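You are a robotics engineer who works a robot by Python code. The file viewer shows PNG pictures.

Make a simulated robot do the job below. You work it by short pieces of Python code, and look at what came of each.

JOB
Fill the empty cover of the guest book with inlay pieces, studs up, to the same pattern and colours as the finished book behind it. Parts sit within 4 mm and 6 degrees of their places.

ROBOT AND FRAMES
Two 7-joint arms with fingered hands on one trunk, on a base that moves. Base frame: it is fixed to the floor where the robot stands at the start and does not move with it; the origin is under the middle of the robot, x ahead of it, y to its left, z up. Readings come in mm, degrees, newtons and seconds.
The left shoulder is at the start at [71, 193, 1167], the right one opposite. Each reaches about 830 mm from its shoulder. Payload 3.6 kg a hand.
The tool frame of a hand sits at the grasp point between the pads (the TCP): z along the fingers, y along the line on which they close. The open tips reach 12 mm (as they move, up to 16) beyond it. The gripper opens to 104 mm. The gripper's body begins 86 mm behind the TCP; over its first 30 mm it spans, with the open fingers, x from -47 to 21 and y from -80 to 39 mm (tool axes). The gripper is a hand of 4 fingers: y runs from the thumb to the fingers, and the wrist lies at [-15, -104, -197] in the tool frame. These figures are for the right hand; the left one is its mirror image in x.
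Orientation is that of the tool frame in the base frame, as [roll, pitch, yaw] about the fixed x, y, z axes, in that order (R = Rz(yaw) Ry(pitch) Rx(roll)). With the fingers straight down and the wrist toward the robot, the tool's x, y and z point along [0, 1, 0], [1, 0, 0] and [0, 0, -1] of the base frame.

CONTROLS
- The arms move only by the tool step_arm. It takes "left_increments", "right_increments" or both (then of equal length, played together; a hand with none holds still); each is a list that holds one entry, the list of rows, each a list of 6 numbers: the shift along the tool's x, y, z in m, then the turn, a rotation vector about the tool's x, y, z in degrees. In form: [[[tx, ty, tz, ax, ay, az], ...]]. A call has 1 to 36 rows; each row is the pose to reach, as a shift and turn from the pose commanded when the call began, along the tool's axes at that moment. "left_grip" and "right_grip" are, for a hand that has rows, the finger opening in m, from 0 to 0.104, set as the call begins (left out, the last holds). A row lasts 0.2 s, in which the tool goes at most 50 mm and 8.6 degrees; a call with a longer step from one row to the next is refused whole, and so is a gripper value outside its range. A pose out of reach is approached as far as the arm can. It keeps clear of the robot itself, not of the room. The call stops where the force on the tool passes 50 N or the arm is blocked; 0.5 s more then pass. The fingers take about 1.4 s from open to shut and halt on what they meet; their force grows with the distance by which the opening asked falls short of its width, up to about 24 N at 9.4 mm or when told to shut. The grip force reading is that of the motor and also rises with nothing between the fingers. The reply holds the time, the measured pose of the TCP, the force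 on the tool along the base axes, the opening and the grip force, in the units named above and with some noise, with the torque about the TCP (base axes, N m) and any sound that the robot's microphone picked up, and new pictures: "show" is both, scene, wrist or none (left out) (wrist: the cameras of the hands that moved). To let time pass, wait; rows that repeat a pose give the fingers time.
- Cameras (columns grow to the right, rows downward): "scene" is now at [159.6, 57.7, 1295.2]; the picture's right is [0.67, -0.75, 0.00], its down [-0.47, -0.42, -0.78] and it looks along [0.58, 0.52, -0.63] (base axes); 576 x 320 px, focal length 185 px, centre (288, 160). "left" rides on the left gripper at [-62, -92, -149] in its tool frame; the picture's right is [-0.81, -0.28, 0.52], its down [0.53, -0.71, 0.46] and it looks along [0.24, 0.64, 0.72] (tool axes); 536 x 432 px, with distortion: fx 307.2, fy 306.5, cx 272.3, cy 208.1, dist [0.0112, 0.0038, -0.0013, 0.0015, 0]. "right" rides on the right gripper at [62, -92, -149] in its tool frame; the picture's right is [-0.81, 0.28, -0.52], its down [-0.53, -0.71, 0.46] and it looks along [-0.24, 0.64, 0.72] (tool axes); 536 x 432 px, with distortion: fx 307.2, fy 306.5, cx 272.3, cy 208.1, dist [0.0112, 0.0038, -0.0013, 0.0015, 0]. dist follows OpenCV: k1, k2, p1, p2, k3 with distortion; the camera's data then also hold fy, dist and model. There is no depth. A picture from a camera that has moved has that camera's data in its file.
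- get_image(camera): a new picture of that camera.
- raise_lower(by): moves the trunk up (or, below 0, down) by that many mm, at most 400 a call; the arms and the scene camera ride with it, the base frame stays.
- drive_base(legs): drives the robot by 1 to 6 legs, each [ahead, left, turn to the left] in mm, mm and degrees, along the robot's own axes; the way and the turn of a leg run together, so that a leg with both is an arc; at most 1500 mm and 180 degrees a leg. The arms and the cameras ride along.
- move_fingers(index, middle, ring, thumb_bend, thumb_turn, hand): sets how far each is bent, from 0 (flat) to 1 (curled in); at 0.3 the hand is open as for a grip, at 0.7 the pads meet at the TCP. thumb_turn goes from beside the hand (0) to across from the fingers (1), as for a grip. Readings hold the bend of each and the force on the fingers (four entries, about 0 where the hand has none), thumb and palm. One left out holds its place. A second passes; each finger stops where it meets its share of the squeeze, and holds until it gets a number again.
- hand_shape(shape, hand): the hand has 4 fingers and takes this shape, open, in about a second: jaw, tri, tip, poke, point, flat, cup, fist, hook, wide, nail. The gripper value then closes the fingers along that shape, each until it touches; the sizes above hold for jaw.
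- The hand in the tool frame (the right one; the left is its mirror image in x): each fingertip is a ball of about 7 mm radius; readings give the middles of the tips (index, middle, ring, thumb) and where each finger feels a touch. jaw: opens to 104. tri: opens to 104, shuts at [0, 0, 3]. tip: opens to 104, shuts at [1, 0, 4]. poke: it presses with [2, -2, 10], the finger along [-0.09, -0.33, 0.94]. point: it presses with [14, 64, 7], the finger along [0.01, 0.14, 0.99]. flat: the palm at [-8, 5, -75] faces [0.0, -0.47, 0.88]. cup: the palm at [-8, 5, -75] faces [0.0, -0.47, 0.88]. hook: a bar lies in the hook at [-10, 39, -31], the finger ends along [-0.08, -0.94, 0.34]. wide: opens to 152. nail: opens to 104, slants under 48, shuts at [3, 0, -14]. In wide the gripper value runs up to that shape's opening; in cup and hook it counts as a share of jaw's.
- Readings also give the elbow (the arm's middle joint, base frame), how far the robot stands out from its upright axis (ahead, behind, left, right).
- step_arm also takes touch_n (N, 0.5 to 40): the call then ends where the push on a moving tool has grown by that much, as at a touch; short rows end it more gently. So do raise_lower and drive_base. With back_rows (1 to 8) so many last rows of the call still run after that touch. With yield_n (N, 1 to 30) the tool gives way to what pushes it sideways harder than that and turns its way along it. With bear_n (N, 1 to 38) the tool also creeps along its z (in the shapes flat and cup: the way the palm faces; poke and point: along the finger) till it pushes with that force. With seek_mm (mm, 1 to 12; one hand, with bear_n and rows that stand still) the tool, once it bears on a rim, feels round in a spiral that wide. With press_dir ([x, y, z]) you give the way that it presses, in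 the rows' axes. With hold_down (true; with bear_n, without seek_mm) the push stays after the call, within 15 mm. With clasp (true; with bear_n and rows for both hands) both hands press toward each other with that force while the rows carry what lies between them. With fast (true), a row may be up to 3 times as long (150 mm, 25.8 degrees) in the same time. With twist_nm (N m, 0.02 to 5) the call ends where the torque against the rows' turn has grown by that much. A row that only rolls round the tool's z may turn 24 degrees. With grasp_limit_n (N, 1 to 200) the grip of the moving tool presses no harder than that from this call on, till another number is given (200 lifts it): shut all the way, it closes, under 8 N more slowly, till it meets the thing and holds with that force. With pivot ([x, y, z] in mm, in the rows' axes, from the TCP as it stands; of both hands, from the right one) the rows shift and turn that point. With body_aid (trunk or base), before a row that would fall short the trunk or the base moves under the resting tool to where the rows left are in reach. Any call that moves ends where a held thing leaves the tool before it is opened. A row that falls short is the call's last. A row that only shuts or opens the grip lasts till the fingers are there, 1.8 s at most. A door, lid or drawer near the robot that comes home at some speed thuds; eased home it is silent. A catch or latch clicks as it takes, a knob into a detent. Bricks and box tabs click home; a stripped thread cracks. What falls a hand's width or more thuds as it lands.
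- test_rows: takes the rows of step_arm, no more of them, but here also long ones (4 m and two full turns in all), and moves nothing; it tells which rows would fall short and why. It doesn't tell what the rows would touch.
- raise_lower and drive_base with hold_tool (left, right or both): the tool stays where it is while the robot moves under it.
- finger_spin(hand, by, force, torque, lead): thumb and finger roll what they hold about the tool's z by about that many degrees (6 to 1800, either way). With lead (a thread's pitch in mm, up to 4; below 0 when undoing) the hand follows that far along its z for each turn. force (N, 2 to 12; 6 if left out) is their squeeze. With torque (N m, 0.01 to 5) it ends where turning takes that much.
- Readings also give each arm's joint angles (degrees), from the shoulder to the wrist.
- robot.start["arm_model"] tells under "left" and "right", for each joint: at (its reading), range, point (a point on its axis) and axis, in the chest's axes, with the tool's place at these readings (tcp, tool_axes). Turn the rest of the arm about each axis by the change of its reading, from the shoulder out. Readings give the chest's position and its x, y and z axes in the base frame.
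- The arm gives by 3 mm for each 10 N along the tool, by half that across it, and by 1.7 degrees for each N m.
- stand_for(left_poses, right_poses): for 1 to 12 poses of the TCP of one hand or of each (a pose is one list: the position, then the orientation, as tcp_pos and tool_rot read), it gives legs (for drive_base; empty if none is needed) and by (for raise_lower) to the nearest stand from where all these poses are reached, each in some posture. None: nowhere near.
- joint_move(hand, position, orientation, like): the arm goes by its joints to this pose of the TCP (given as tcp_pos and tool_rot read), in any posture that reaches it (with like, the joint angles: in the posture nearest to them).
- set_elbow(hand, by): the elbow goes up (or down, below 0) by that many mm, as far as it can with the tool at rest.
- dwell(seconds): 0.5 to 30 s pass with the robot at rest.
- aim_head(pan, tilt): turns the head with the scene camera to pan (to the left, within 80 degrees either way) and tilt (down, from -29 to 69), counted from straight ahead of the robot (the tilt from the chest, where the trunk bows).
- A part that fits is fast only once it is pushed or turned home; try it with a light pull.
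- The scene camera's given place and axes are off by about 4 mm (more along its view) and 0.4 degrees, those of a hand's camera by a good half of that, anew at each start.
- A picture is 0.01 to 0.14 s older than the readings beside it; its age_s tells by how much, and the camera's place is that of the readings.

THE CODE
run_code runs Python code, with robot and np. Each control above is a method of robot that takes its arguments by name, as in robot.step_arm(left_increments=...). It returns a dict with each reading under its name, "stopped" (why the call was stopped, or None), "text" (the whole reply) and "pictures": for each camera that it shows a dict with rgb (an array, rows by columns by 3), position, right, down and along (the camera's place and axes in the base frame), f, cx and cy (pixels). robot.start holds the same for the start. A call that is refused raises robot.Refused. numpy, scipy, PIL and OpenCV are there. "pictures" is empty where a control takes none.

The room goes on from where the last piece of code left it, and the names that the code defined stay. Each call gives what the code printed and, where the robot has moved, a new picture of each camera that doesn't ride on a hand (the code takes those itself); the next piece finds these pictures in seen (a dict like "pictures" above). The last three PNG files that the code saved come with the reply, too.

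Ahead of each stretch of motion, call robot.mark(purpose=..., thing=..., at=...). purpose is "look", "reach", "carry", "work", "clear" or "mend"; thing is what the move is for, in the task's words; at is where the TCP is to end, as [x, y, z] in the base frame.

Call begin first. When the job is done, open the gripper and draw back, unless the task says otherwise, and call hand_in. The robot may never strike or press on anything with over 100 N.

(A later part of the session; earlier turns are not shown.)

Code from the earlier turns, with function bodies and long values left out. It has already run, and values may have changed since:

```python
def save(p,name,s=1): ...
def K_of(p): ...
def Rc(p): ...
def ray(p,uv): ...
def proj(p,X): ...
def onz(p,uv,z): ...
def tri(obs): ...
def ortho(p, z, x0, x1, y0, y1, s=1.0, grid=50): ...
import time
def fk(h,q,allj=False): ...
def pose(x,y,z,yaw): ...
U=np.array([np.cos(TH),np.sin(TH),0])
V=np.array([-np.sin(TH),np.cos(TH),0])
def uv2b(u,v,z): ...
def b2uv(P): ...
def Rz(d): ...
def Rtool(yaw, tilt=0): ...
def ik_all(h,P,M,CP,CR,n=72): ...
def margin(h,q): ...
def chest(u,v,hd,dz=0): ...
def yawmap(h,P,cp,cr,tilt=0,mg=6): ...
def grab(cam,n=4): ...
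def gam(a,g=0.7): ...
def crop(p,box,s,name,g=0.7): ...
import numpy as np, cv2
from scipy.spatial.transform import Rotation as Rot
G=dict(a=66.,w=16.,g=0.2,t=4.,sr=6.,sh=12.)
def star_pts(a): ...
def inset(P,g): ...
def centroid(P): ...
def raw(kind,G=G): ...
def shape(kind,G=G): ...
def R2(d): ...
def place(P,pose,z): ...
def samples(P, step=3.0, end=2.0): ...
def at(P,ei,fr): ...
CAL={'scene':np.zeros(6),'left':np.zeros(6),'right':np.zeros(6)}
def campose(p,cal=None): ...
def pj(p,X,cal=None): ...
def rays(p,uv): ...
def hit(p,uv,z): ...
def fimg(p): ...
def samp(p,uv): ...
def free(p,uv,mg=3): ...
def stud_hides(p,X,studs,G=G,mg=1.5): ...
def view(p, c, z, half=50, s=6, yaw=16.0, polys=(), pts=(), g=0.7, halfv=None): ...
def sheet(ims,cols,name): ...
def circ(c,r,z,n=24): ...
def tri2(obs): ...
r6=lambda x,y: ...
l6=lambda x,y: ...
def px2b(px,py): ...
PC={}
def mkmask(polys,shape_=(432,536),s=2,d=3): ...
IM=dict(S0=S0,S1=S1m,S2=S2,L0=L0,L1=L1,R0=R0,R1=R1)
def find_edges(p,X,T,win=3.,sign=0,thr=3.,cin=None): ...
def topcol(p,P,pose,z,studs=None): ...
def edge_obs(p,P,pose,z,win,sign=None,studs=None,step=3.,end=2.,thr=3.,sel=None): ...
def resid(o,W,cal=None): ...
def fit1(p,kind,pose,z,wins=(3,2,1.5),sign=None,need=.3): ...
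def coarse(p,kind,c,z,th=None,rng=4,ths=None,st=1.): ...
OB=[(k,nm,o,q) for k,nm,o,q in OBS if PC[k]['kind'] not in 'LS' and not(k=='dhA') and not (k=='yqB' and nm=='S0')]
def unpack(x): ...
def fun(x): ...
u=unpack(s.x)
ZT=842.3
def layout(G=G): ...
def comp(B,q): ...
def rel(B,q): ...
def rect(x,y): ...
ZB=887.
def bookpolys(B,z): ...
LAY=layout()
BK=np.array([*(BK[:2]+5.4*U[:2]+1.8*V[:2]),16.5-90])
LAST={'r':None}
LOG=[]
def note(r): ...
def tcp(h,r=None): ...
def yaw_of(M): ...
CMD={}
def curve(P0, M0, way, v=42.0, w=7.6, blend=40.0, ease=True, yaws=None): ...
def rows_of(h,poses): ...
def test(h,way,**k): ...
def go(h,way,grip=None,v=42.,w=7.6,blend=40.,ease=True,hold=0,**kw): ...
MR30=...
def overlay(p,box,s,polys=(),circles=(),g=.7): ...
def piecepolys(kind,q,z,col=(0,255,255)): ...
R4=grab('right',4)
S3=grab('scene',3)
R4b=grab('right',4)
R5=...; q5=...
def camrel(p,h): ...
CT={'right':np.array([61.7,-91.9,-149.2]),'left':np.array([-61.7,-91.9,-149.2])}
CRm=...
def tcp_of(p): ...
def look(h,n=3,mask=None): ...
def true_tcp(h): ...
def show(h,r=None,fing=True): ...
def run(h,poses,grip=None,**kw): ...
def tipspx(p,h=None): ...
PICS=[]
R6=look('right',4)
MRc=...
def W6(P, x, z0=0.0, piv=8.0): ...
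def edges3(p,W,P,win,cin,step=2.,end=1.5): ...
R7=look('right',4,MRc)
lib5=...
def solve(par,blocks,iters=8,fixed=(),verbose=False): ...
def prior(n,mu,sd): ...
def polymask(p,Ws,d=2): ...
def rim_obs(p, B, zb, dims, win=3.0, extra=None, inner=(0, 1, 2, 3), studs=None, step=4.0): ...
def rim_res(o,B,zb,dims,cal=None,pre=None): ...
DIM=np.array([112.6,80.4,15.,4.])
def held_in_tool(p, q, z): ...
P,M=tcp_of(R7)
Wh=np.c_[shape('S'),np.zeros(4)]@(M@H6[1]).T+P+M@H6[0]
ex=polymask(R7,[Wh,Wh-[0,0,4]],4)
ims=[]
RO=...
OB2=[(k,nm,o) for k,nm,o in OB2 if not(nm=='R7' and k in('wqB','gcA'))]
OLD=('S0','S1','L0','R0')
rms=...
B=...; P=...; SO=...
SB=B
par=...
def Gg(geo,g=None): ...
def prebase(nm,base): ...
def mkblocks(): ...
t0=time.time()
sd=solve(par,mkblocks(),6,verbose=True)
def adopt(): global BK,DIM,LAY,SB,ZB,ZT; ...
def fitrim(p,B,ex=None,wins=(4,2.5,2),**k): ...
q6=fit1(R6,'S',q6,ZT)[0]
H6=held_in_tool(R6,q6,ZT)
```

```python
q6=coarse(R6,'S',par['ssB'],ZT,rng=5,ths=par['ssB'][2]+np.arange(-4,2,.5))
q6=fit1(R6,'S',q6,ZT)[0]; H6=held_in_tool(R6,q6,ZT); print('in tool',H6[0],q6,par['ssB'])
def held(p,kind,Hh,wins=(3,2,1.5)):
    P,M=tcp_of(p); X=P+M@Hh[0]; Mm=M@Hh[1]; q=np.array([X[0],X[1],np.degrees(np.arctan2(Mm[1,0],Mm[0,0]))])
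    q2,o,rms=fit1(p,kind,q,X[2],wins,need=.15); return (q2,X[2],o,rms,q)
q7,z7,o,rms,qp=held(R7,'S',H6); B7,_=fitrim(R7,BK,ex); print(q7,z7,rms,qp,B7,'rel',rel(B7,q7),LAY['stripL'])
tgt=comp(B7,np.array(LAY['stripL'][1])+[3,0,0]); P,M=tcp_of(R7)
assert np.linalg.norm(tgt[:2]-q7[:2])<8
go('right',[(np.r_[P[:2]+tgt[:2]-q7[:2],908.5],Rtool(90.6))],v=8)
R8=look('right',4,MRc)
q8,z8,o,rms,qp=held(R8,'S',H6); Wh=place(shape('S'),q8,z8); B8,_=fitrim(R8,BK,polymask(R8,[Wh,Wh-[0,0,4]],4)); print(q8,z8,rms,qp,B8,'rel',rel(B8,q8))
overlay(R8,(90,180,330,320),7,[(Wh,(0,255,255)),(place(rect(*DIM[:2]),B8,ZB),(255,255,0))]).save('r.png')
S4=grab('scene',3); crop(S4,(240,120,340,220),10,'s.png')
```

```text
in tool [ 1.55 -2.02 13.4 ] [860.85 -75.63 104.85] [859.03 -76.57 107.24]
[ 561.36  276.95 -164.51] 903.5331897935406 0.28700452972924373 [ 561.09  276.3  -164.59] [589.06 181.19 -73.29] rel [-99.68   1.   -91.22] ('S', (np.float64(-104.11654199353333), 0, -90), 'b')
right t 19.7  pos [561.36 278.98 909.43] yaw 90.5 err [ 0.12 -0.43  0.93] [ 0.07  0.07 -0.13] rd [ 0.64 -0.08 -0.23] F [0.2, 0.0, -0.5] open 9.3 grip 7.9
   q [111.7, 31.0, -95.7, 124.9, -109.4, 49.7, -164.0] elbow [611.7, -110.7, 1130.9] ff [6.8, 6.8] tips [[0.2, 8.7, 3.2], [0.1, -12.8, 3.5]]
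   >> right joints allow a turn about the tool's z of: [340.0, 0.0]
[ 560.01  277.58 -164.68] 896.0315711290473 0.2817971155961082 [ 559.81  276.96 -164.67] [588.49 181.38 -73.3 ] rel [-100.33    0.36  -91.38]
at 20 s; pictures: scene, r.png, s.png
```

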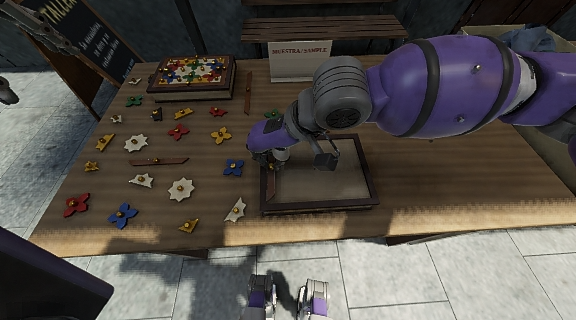

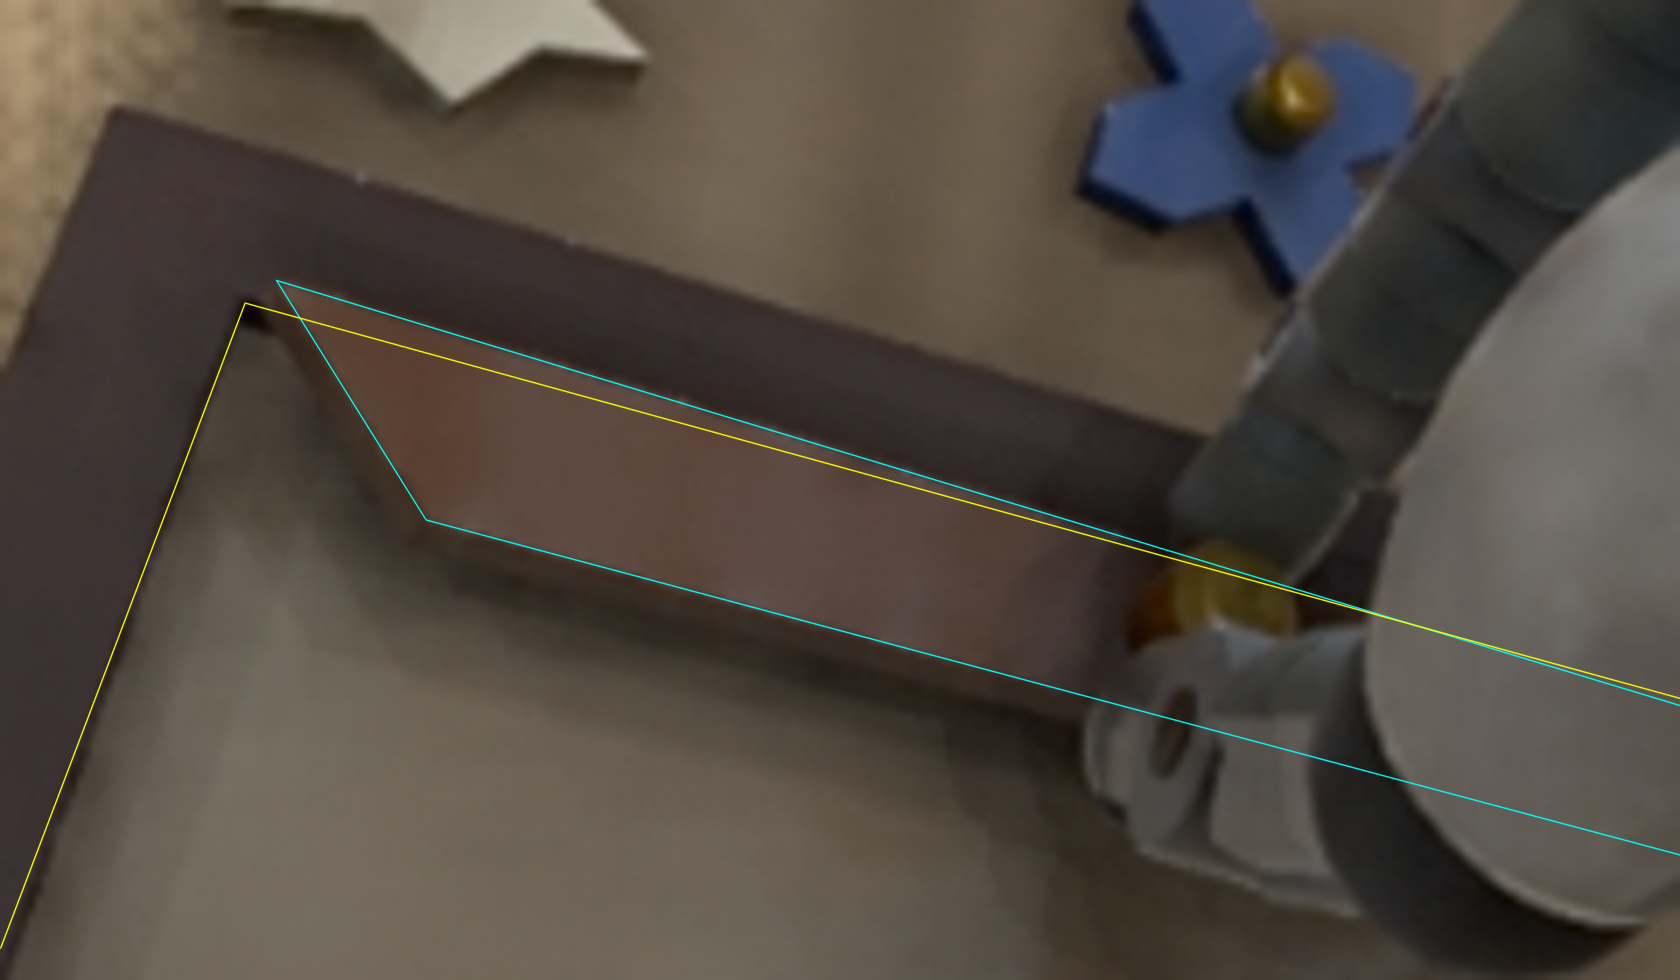

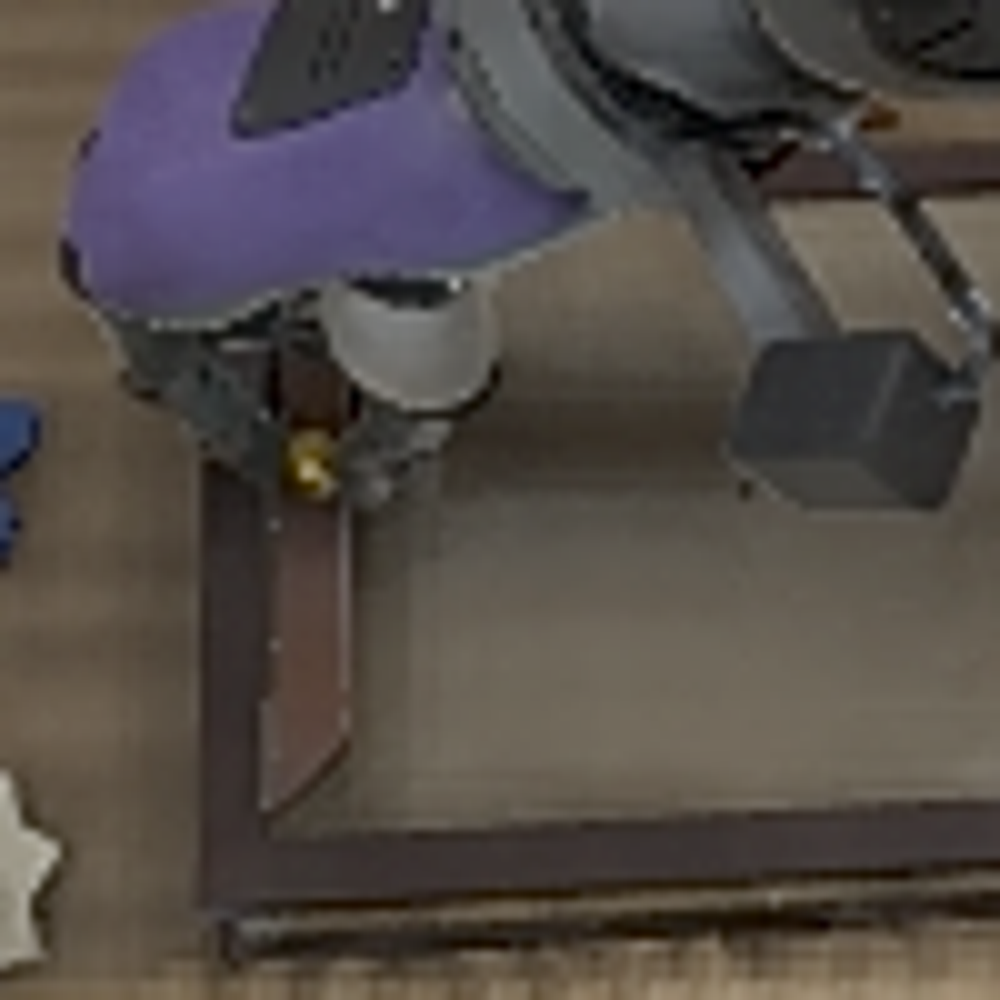

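```python
P=CMD['right'][0]
go('right',[(np.r_[P[:2]-0.2*U[:2],898.8],Rtool(90.5))],v=1.6,ease=False,touch_n=2.0)
def check(h,kind,Hh,mask,name='r.png',box=(90,180,330,320)):
    p=look(h,4,mask)
    q,z,o,rms,qp=held(p,kind,Hh); 
    if q is None: q=qp; print('no fit')
    Wh=place(shape(kind),q,z); B,_=fitrim(p,BK,polymask(p,[Wh,Wh-[0,0,4]],4)); print('z',round(z,2),'rms',rms,'moved in hand',q-qp,'book',B-BK,'rel',rel(B,q))
    overlay(p,box,7,[(Wh,(0,255,255)),(place(rect(*DIM[:2]),B,ZB),(255,255,0))]).save(name); return p,q,z,B
R9,q9,z9,B9=check('right','S',H6,MRc); overlay(R9,(90,180,330,320),7).save('l.png'); print(LAST['r'].get('right_touch'))
```

```text
right t 21.9 STOP pos [560.42 278.35 900.33] yaw 90.5 err [-0.74 -0.57  1.53] [-0.36 -0.1  -0.05] rd [ 1.38 -0.85  0.47] F [-0.9, -2.1, 1.2] open 9.3 grip 7.5
   q [110.8, 30.7, -96.5, 124.4, -110.7, 49.7, -164.0] elbow [609.7, -109.8, 1128.4] ff [9.8, 7.9] tips [[0.2, 8.7, 3.2], [-1.8, -13.0, 2.4]]
   >> right joints allow a turn about the tool's z of: [340.0, 0.0]
   >> stopped in row 7 (right hand): the force on the tool changed by as much as was asked; the commanded pose now lies on the row's line, as far along as t
z 886.94 rms 0.24302648192892787 moved in hand [0.83 0.8  2.03] book [-1.75  0.85 -0.05] rel [-99.01   0.87 -89.35]
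[[0.9, 6.6, 5.1], None, None, [-0.1, -6.7, 2.8]]
at 22 s; pictures: scene, r.png, l.png
```

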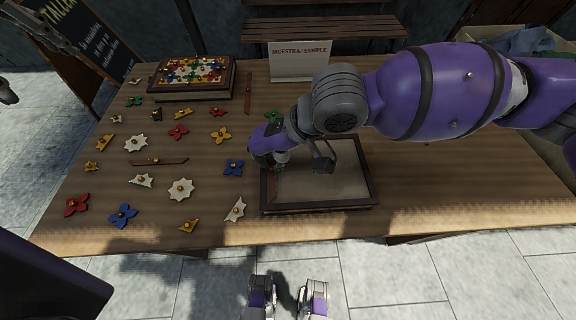

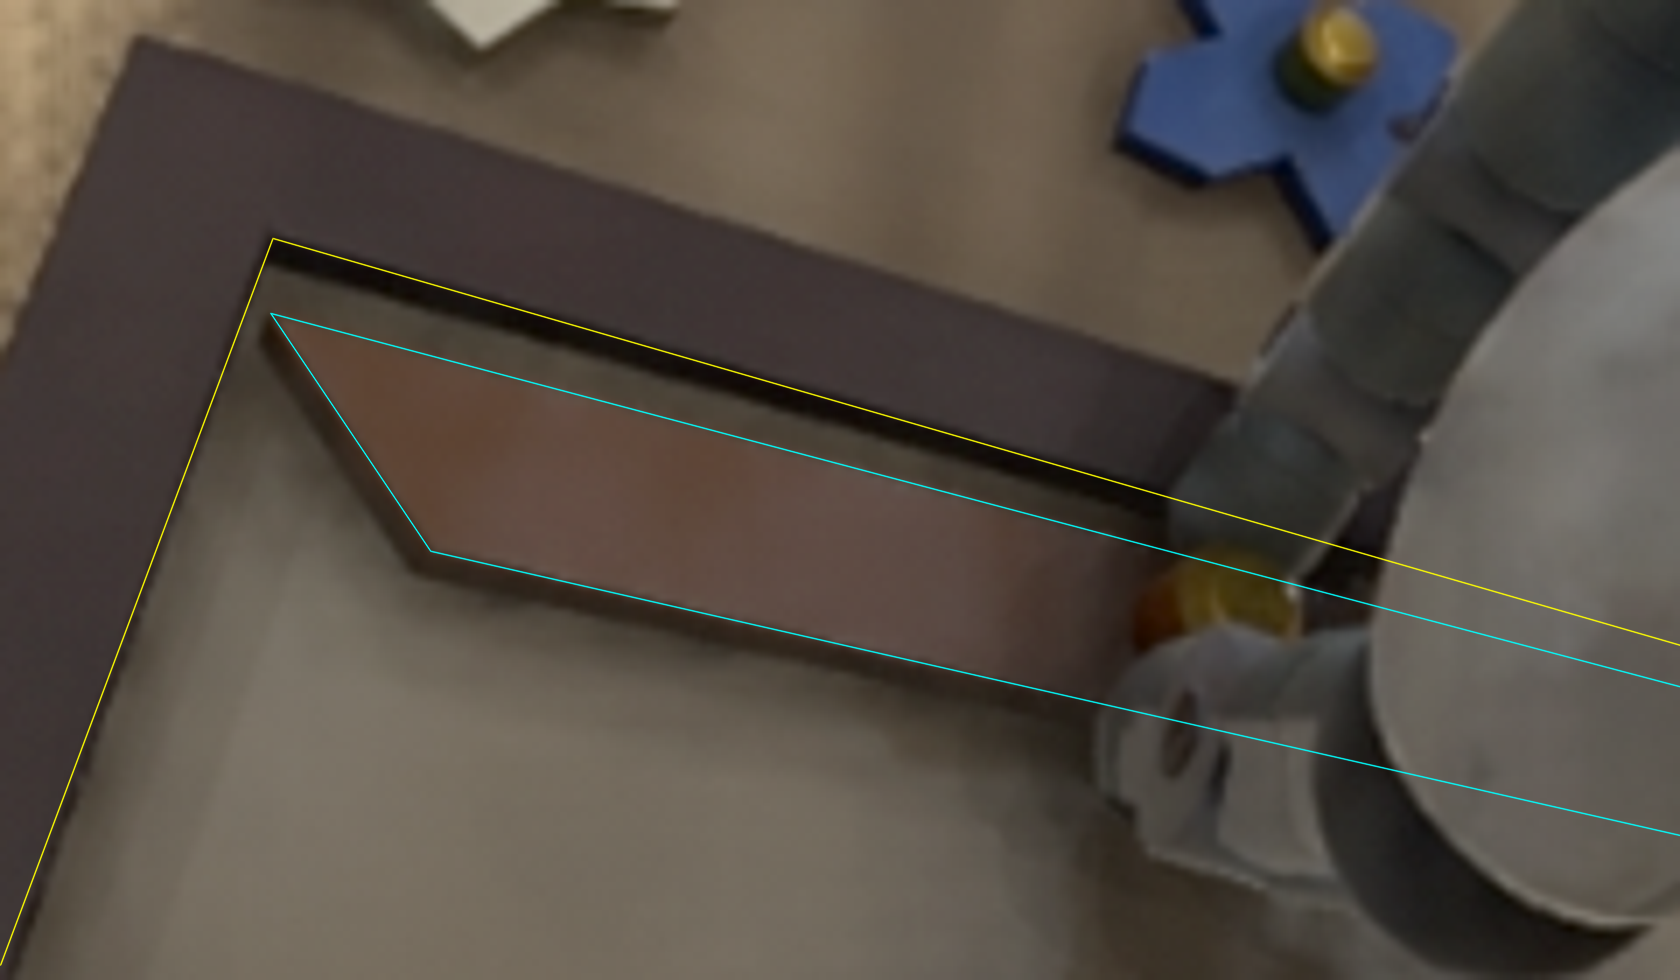

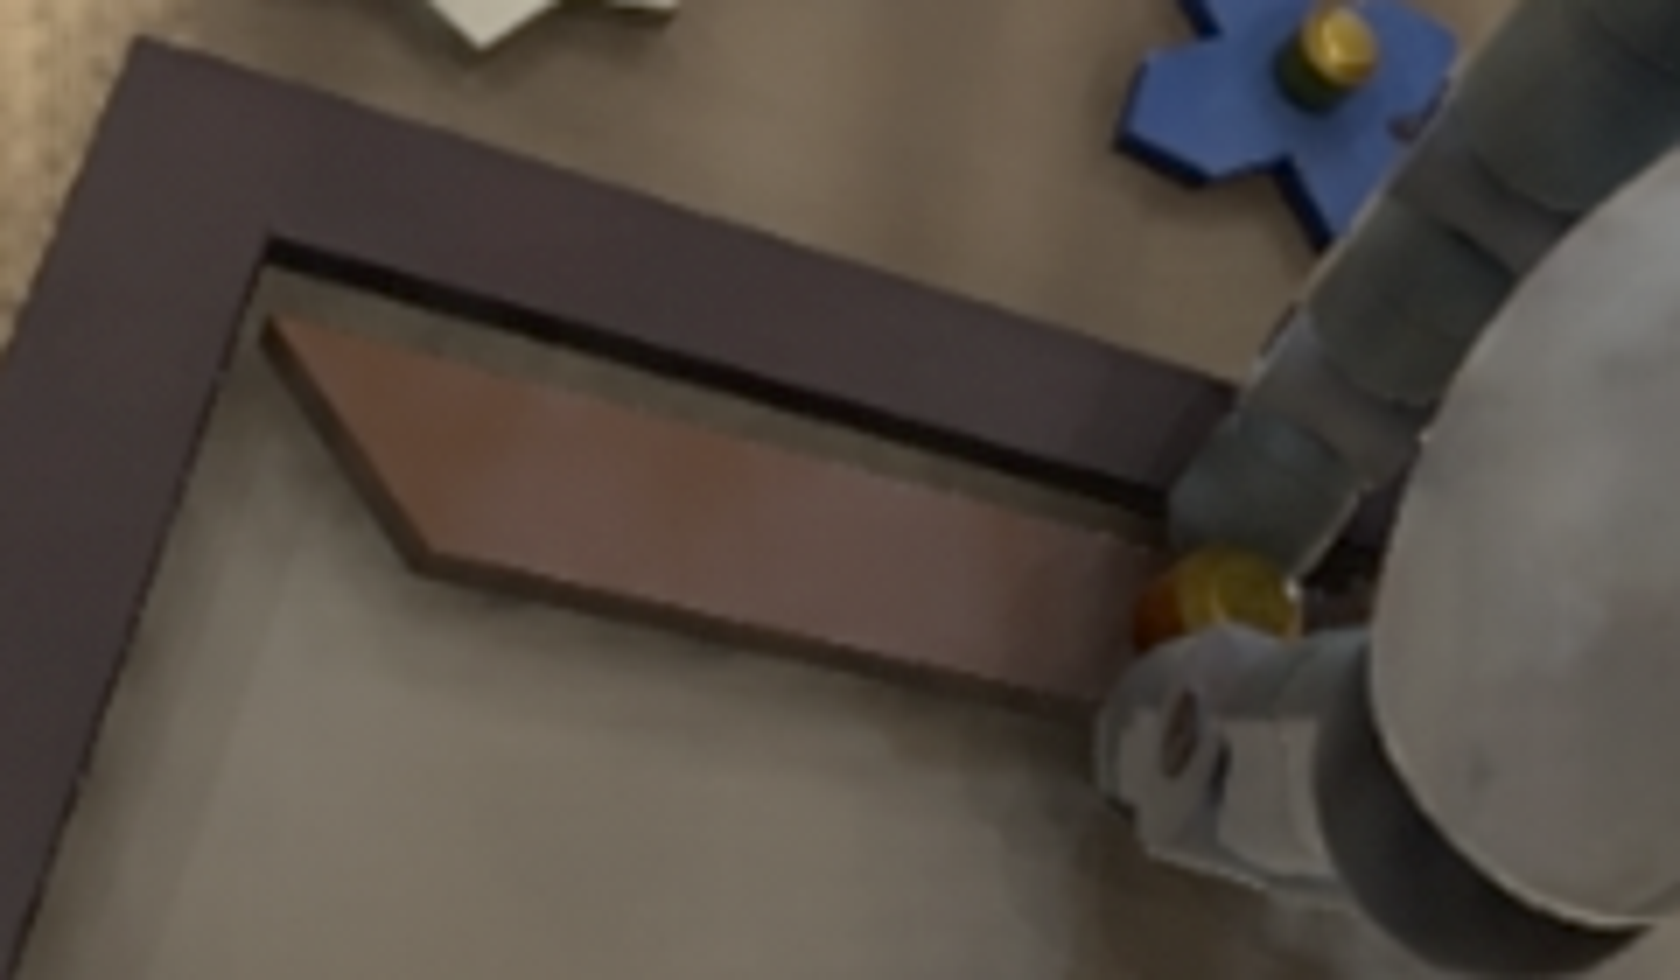

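```python
for nm,p in (('R7',R7),('R8',R8),('R9',R9)):
    for k in ('whA','wsA','bcB','yqA','gcB'):
        d=PC[k]; q,o,rms=fit1(p,d['kind'],d['pose'],ZT,(4,3,2,1.5))
        if q is not None: print(nm,k,q-d['pose'],round(rms,2),end=' | ')
    print(tcp(h='right',r=p['r'])[0]-p['tcp'][0])
S4=grab('scene',4); crop(S4,(240,120,340,220),10,'s.png')
print(fitrim(S4,BK,wins=(1.5,1.2))[0]-BK,fitrim(S3,BK,wins=(1.5,1.2))[0]-BK)
overlay(R9,(300,260,420,432),7,[(place(rect(*DIM[:2]),B9,ZB),(255,255,0)),(place(shape('S'),q9,z9),(0,255,255))]).save('r.png')
```

```text
R7 whA [-0.2   0.2  -0.02] 0.12 | R7 wsA [-0.22  0.1  -0.11] 0.11 | R7 bcB [-0.61 -0.04 -0.39] 0.22 | R7 yqA [-0.21 -0.06  1.13] 0.23 | R7 gcB [-0.44  0.3   0.29] 0.28 | [ 0.19  0.09 -0.34]
R8 whA [-0.73  0.49 -0.07] 0.15 | R8 wsA [-0.58  0.52 -0.24] 0.1 | R8 bcB [-1.01  0.12 -0.62] 0.18 | R8 yqA [-0.94  0.53  0.84] 0.2 | R8 gcB [-0.85  0.16  0.39] 0.24 | [ 0.64 -0.08 -0.23]
R9 whA [-1.84  1.04 -0.19] 0.18 | R9 wsA [-1.69  1.48 -0.24] 0.11 | R9 bcB [-1.92  0.82 -0.43] 0.16 | R9 yqA [-2.17  1.15 -0.19] 0.35 | R9 gcB [-1.53  0.81  0.35] 0.17 | [ 1.38 -0.85  0.47]
[ 0.17  0.05 -0.02] [0.02 0.14 0.08]
at 22 s; pictures: s.png, r.png
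```

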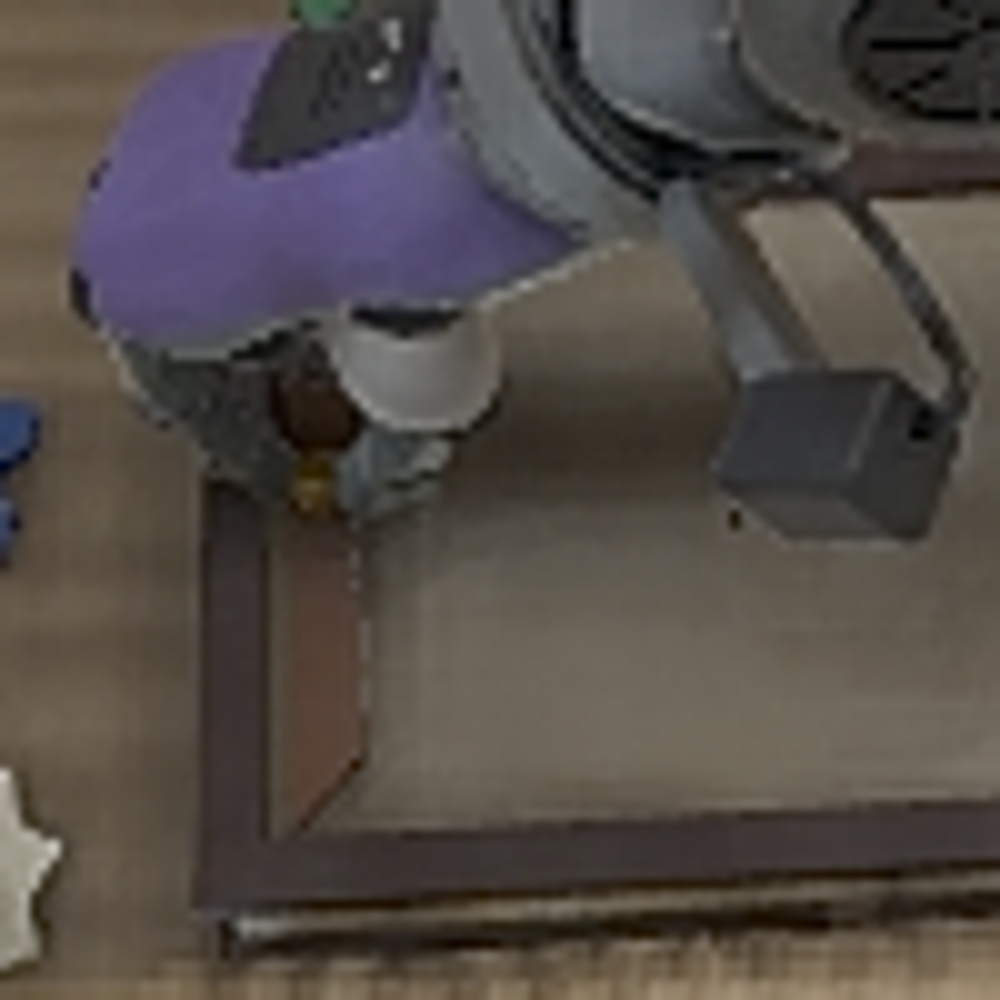

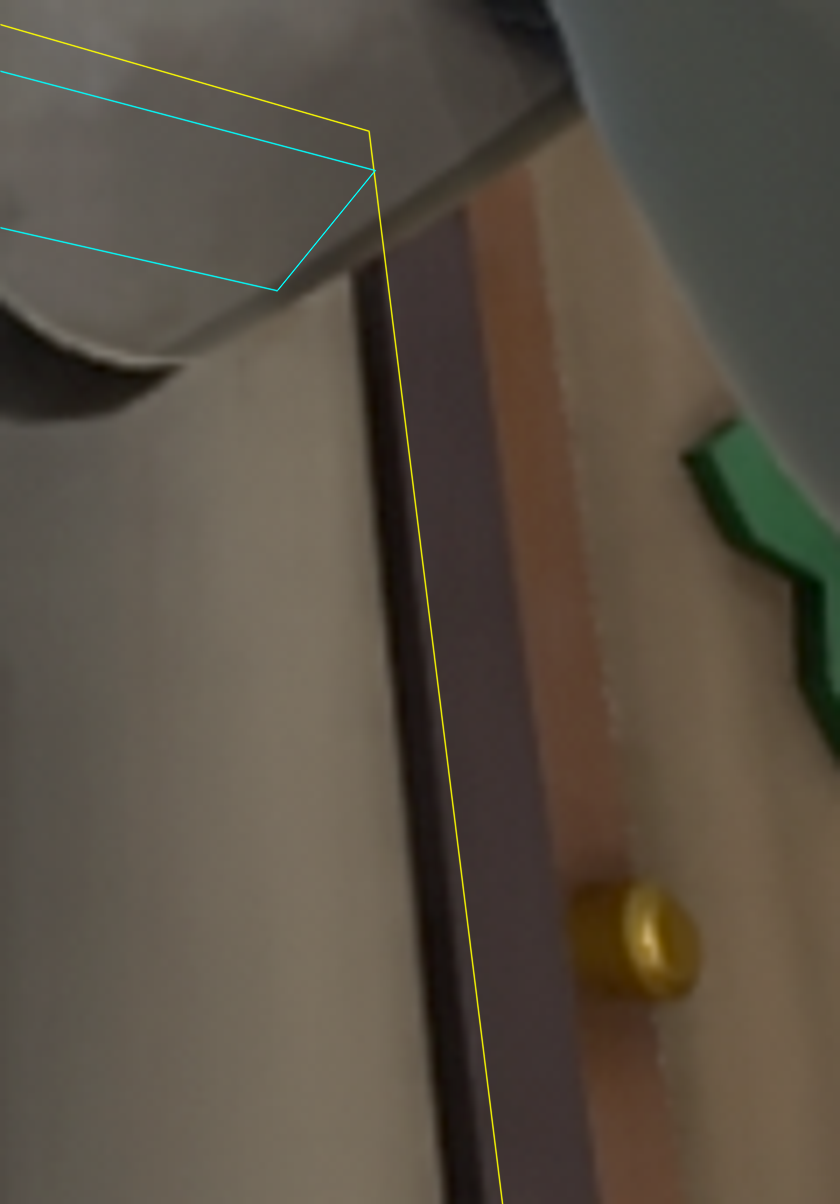

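```python
def localize(p,keys=(),ex=None,rim=True,sdp=1.0,sdr=.15,wins=(4,2.5,1.5),inner=(0,1,2,3),studs=None,verbose=False):
    # corrects the picture's own camera pose from things whose place is known
    p['dcal']=np.zeros(6); c=p['cam']
    for win in wins:
        bl=[prior('d',0,[sdp]*3+[sdr]*3)]
        if rim:
            for o in rim_obs(p,BK,ZB,DIM,win,ex,inner=inner,studs=studs): bl.append((lambda d,o=o:rim_res(o,BK,ZB,DIM,CAL[c]+d)/.7,['d'],True))
        for k in keys:
            d_=PC[k]; z=d_.get('z',ZT); P=shape(d_['kind']); W=place(P,d_['pose'],z)
            if free(p,pj(p,W)).mean()<.6: continue
            o=edge_obs(p,P,d_['pose'],z,win,None,[(*d_['pose'][:2],z)])
            if len(o['ei'])>.4*o['tot']: bl.append((lambda d,o=o,W=W:resid(o,W,CAL[c]+d)/.7,['d'],True))
        pr={'d':p['dcal']}; sd=solve(pr,bl); p['dcal']=pr['d']
    if verbose: print('dcal',p['dcal'],sd['d'])
    return p['dcal']
def campose(p,cal=None):
    if '_R' not in p:
        M=np.array([p['right'],p['down'],p['along']],float).T; u_,s,vt=np.linalg.svd(M); p['_R']=u_@vt
    c=CAL[p['cam']]+p.get('dcal',0) if cal is None else cal
    R=p['_R']; return R@Rot.from_rotvec(np.radians(c[3:])).as_matrix(), np.array(p['position'],float)+R@c[:3]
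def tcp_vis(p):
    campose(p); d=p.get('dcal',np.zeros(6)); R=p['_R']@Rot.from_rotvec(np.radians(d[3:])).as_matrix()
    M=R@CRm[p['cam']].T; return p['position']+p['_R']@d[:3]-M@CT[p['cam']],M
for p,qz in ((R7,(q7,z7)),(R8,(q8,z8)),(R9,(q9,z9))):
    Wh=place(shape('S'),*qz)
    localize(p,('whA','wsA','bcB','yqA','gcB','whB','bcA','wsB','yqB','yhA'),polymask(p,[Wh,Wh-[0,0,4]],4),verbose=True)
    P,M=tcp_vis(p); print('vis',P,'cam',p['tcp'][0]-P,'read',tcp('right',p['r'])[0]-P, Rot.from_matrix(p['tcp'][1]@M.T).as_rotvec(degrees=True), Rot.from_matrix(tcp('right',p['r'])[1]@M.T).as_rotvec(degrees=True))
```

```text
dcal [ 0.14  0.07 -0.29 -0.03 -0.01  0.02] [0.18 0.11 0.13 0.02 0.03 0.02]
vis [562.71 278.03 917.15] cam [-0.1   0.28 -0.21] read [ 0.09  0.37 -0.55] [ 0.02 -0.01  0.03] [-0.    0.03 -0.03]
dcal [ 0.05  0.42 -0.21 -0.03  0.09 -0.08] [0.2  0.12 0.14 0.02 0.04 0.03]
vis [561.88 278.58 909.55] cam [-0.52  0.39 -0.12] read [ 0.12  0.32 -0.35] [-0.01  0.12 -0.  ] [0.02 0.05 0.03]
dcal [ 0.92  1.19 -0.17 -0.08  0.05 -0.1 ] [0.2  0.11 0.14 0.02 0.04 0.03]
vis [562.07 277.51 900.42] cam [-1.64  0.85 -0.09] read [-0.27 -0.01  0.38] [ 0.06  0.12 -0.01] [0.02 0.11 0.03]
at 22 s; pictures: none, as the robot has not moved
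```

```python
lib6=r'''
def true_tcp(h):
    p=robot.get_image(camera=h)['pictures'][h]; p['cam']=h; P,M=tcp_of(p); P2,M2=tcp(h)
    return .4*P+.6*P2, Rot.from_matrix([M,M2]).mean().as_matrix()
def run(h,poses,grip=None,**kw):
    for i in range(0,len(poses),36):
        ps=poses[i:i+36]; a={h+'_increments':[rows_of(h,ps)]}
        if grip is not None and i==0: a[h+'_grip']=grip/1000
        far=np.linalg.norm(ps[-1][0]-CMD[h][0])
        r=note(robot.step_arm(**a,**kw)); LOG.append((h,ps,kw,{k:v for k,v in r.items() if k!='pictures'}))
        CMD[h]=ps[-1]
        if r['stopped']: break
    P,M=show(h,fing=FING); P0,M0=CMD[h]
    k=1. if (r['stopped'] or 'bear_n' in kw or 'yield_n' in kw or np.linalg.norm(P-P0)>4) else (.6 if far>100 else .25)
    CMD[h]=(P0+k*(P-P0),(Rot.from_rotvec(k*Rot.from_matrix(M@M0.T).as_rotvec())).as_matrix()@M0)
    return r
def look(h,n=3,mask=None):
    p=grab(h,n); p['r']=LAST['r']; p['mask']=mask; P,M=tcp_of(p); P2,M2=tcp(h)
    p['raw']=(p['position'].copy(),p['_R'].copy())
    Pm=.4*P+.6*P2; Mm=Rot.from_matrix([M,M2]).mean().as_matrix()
    p['position']=Pm+Mm@CT[h]; p['_R']=Mm@CRm[h]; p['tcp']=(Pm,Mm); PICS.append(p); return p
def bvec(x,y): return np.array([*(R2(BK[2])@[x,y]),0.])
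'''
open('lib6.py','w').write(lib6); exec(lib6)
CMD['right']=true_tcp('right'); P,M=CMD['right']
robot.mark(purpose='work',thing='short border strip against the left rim',at=(P+bvec(-5.3,-.4)).tolist())
go('right',[(P+bvec(-1.5,-.4)+[0,0,.5],M),(P+bvec(-5.6,-.4)+[0,0,.5],M)],v=1.6,ease=False,blend=1)
R10,q10,z10,B10=check('right','S',H6,MRc); print(LAST['r'].get('right_touch'))
```

```text
right t 23.1  pos [559.04 283.85 900.93] yaw 90.5 err [-0.21  0.77 -0.19] [ 0.05 -0.09  0.04] rd [-0.34 -0.45 -0.13] F [0.0, -1.1, 3.4] open 6.8 grip 8.1
   q [110.9, 29.6, -96.2, 124.1, -111.0, 50.0, -163.1] elbow [613.2, -107.3, 1126.8] ff [10.0, 7.5] tips [[1.6, 7.5, 3.5], [-0.2, -13.4, 1.9]]
   >> right joints allow a turn about the tool's z of: [340.0, 0.0]
z 887.53 rms 0.18970486657297211 moved in hand [0.67 0.06 1.53] book [-0.68 -0.57 -0.  ] rel [-105.67    0.26  -89.84]
[[2.1, 6.0, 6.7], None, None, [0.5, -7.6, 3.0]]
at 23 s; pictures: scene, r.png
```

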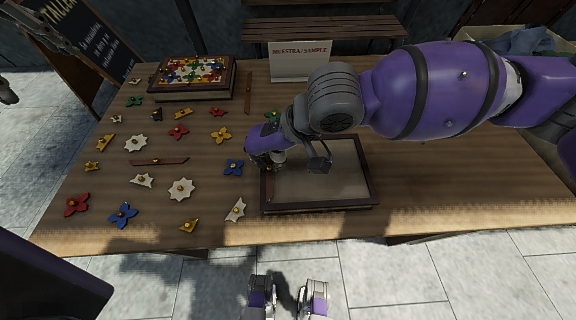

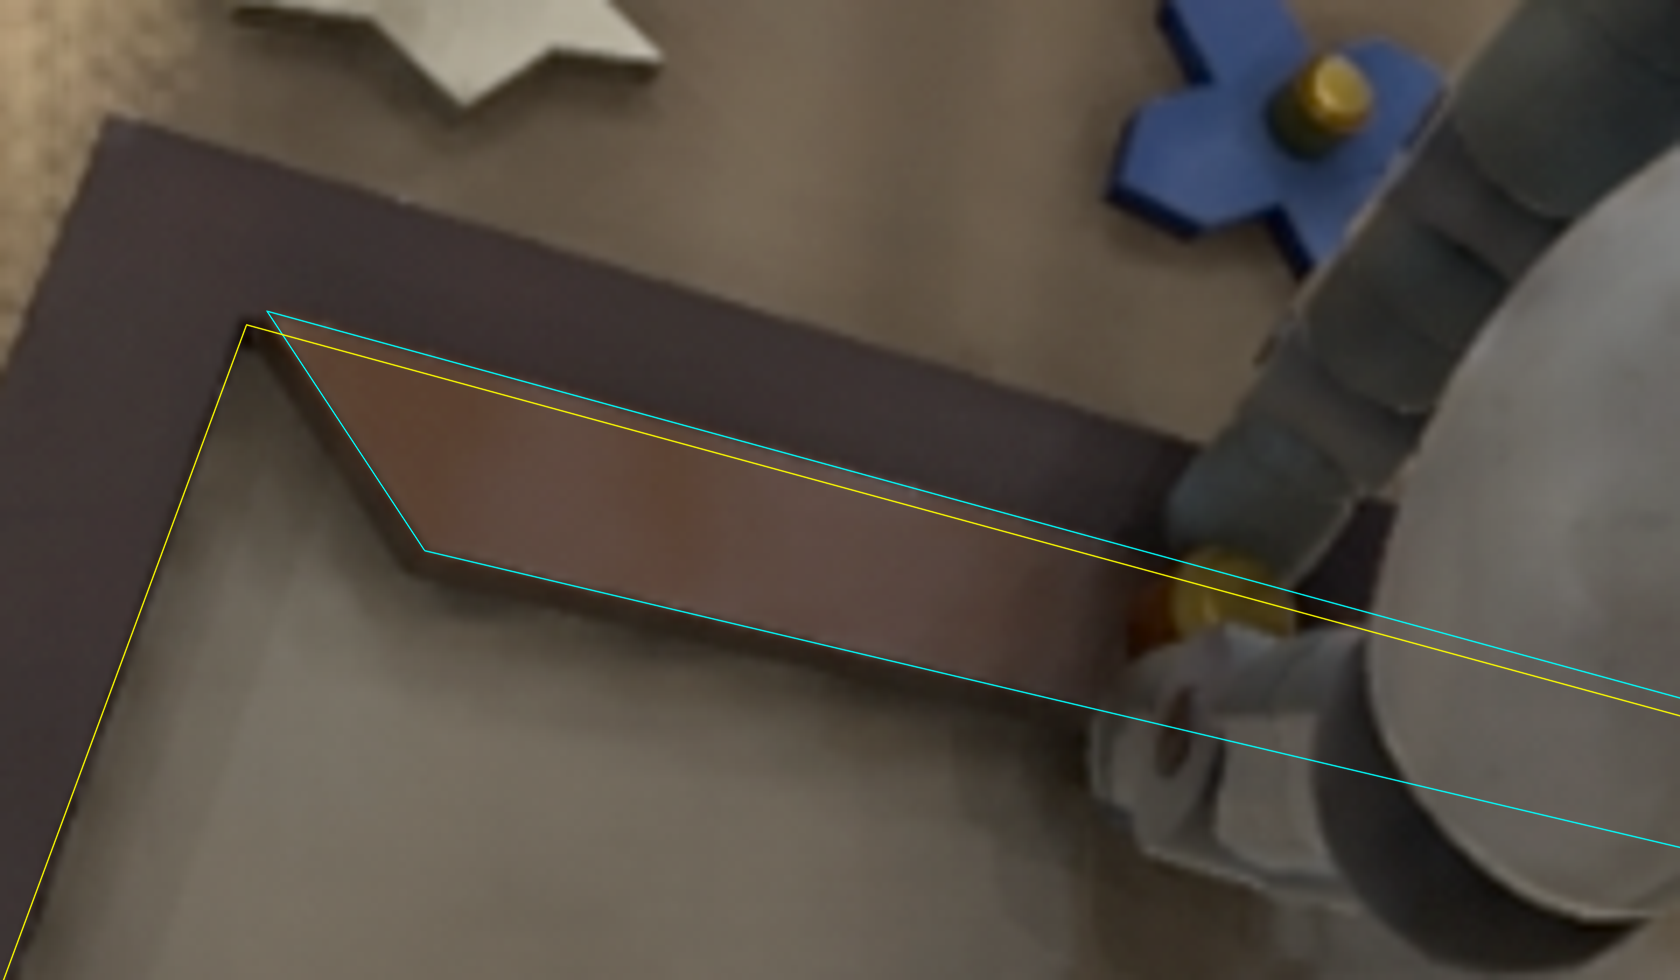

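```python
P,M=CMD['right']
robot.mark(purpose='clear',thing='short border strip',at=(P+[0,0,30]).tolist())
P1=P+bvec(.8,0)
run('right',[(P1+[0,0,.6],M),(P1+[0,0,1.],M),(P1+[0,0,1.5],M),(P1+[0,0,6],M),(P1+[0,0,16],M),(P1+[0,0,28],M),(P1+[0,0,34],M)],grip=26)
R11=look('right',4,MR30)
Wh=place(shape('S'),comp(BK,LAY['stripL'][1]),ZB)
localize(R11,('whA','wsA','bcB','yqA','gcB','whB','bcA','wsB','yqB','yhA'),polymask(R11,[Wh,Wh-[0,0,4]],5),verbose=True)
q,o,rms=fit1(R11,'S',comp(BK,LAY['stripL'][1]),ZB,(3,2,1.5),need=.15); print(rel(BK,q),rms)
overlay(R11,(80,200,320,340),7,[(place(shape('S'),q,ZB),(0,255,255)),(place(rect(*DIM[:2]),BK,ZB),(255,255,0))]).save('r.png'); overlay(R11,(80,200,320,340),7).save('l.png')
```

```text
right t 24.9  pos [560.69 282.44 933.15] yaw 90.5 err [ 1.26 -0.07 -1.92] [-0.03 -0.05 -0.03] rd [ 0.31 -0.24  0.15] F [0.6, 0.7, 0.4] open 27.4 grip 0.1
   q [114.3, 29.9, -93.3, 125.3, -105.9, 52.3, -163.1] elbow [617.4, -107.3, 1145.6] ff [0.0, 0.0] tips [[0.0, 19.9, 4.0], [-0.2, -21.4, 3.0]]
   >> right joints allow a turn about the tool's z of: [340.0, 0.0]
dcal [ 0.09 -1.12 -0.49  0.01 -0.02  0.  ] [0.19 0.11 0.13 0.02 0.03 0.02]
[-103.92    0.09  -89.78] 0.12927617021614654
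at 25 s; pictures: scene, r.png, l.png
```

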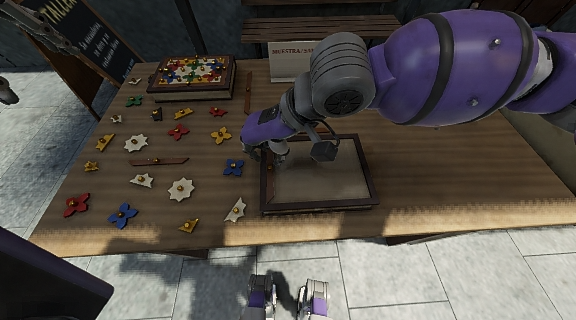

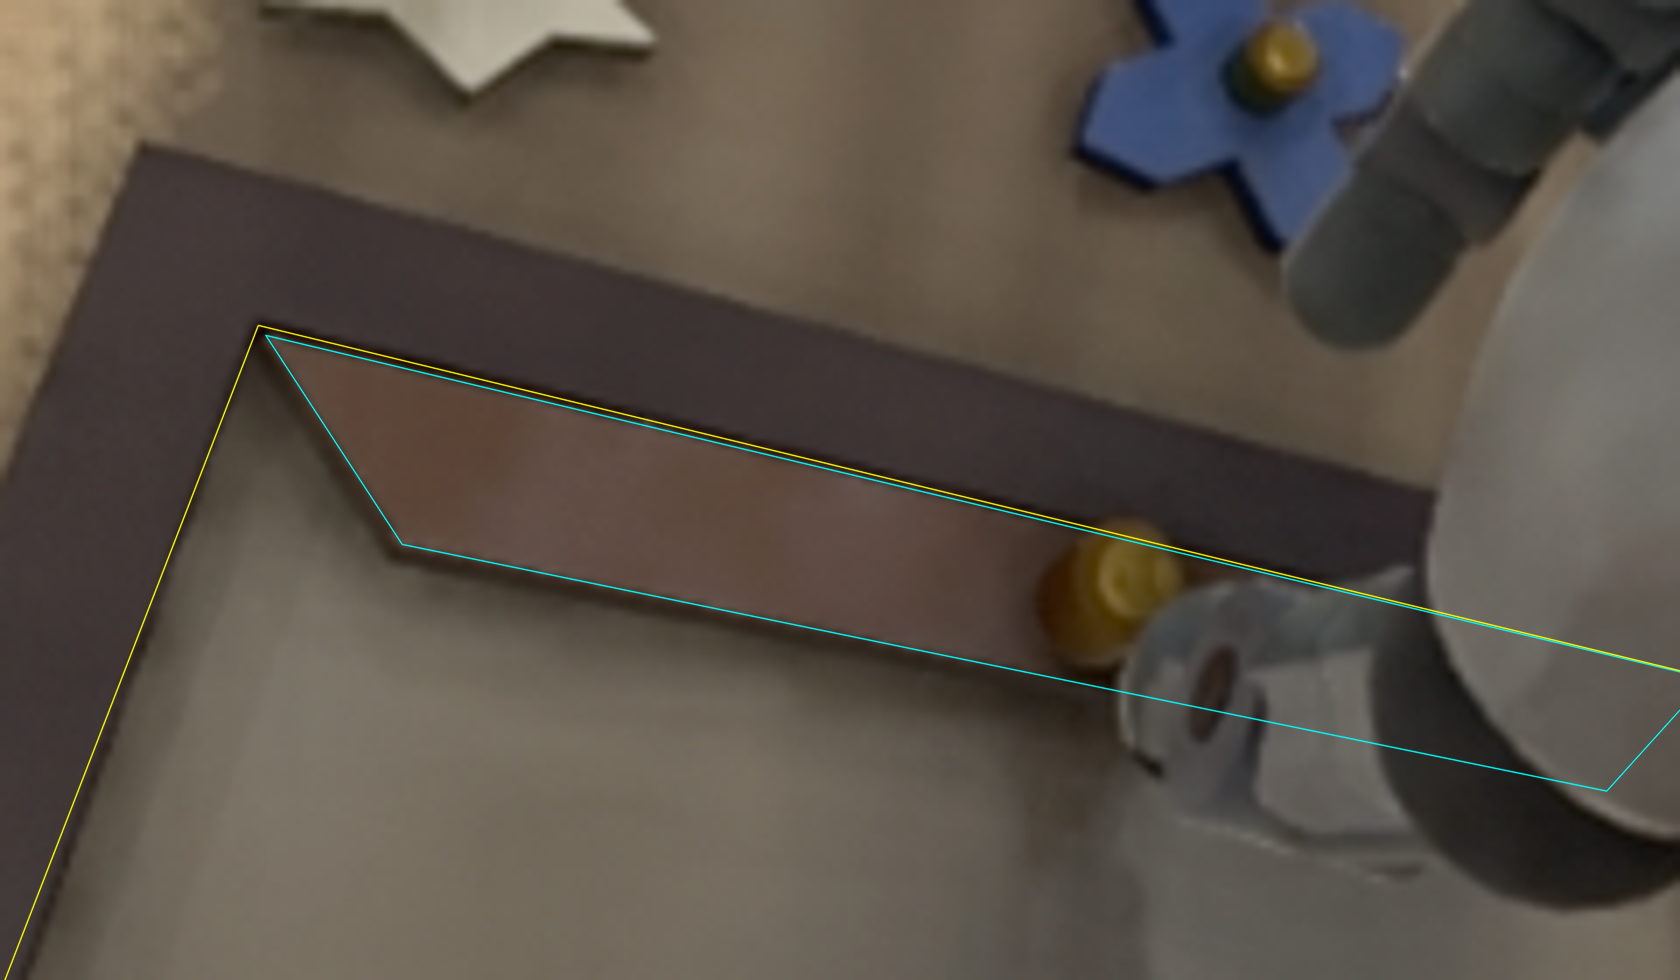

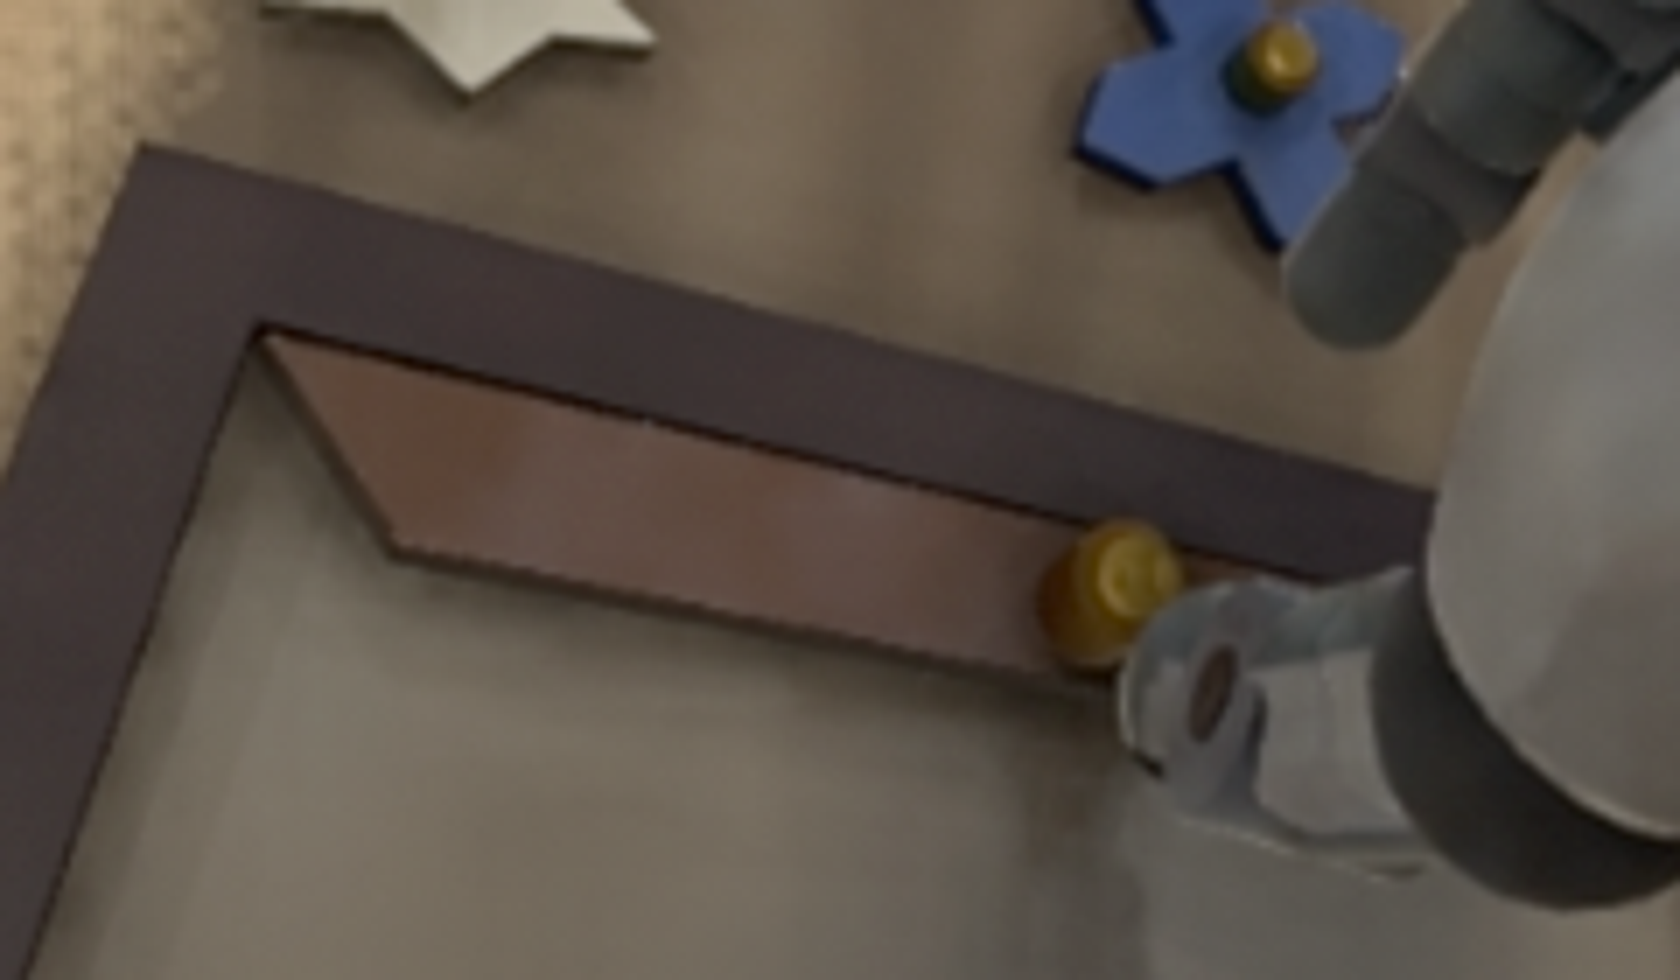

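```python
PC['ssB'].update(pose=q.copy(),z=ZB-1,slot='stripL')
for k in ('bcB','gcB','whA','wsA'):
    bl=[];pr={'geo':[64.2,.2]}
    for i,p in enumerate((R7,R8,R9,R11)):
        qq,o,rms=fit1(p,PC[k]['kind'],PC[k]['pose'],ZT,(2,1.5,1.5))
        if qq is None: continue
        pr['q%d'%i]=qq
        bl.append((lambda q_,geo,o=o,k=k:resid(o,place(shape(PC[k]['kind'],dict(G,a=geo[0],g=geo[1])),q_,ZT))/.3,['q%d'%i,'geo'],True))
    sd=solve(pr,bl); print(k,pr['geo'],sd['geo'])
ims=[]
for k in ('whA','bcB','yqA','wsA','gcB','lsB'):
    p=R9; d=PC[k]; qq=fit1(p,d['kind'],d['pose'],ZT,(3,2,1.5),need=.1)[0]; qq=d['pose'] if qq is None else qq
    uv=pj(p,[*qq[:2],ZT+3]).round().astype(int); box=(uv[0]-28,uv[1]-28,uv[0]+28,uv[1]+28)
    ims.append(overlay(p,box,10,[(place(shape(d['kind']),qq,ZT),(0,255,255)),(place(shape(d['kind']),qq,ZT-4),(255,255,0)),(circ(qq,6,ZT),(0,255,0)),(circ(qq,6,ZT+10),(0,255,0)),(circ(qq,4,ZT+12),(255,0,255))]))
sheet(ims,3,'s.png')
```

```text
bcB [63.37 -0.03] [0.34 0.08]
gcB [63.55  0.04] [0.33 0.1 ]
whA [64.78  0.19] [0.34 0.08]
wsA [131.99  24.02] [942.69 333.29]
at 25 s; pictures: s.png
```

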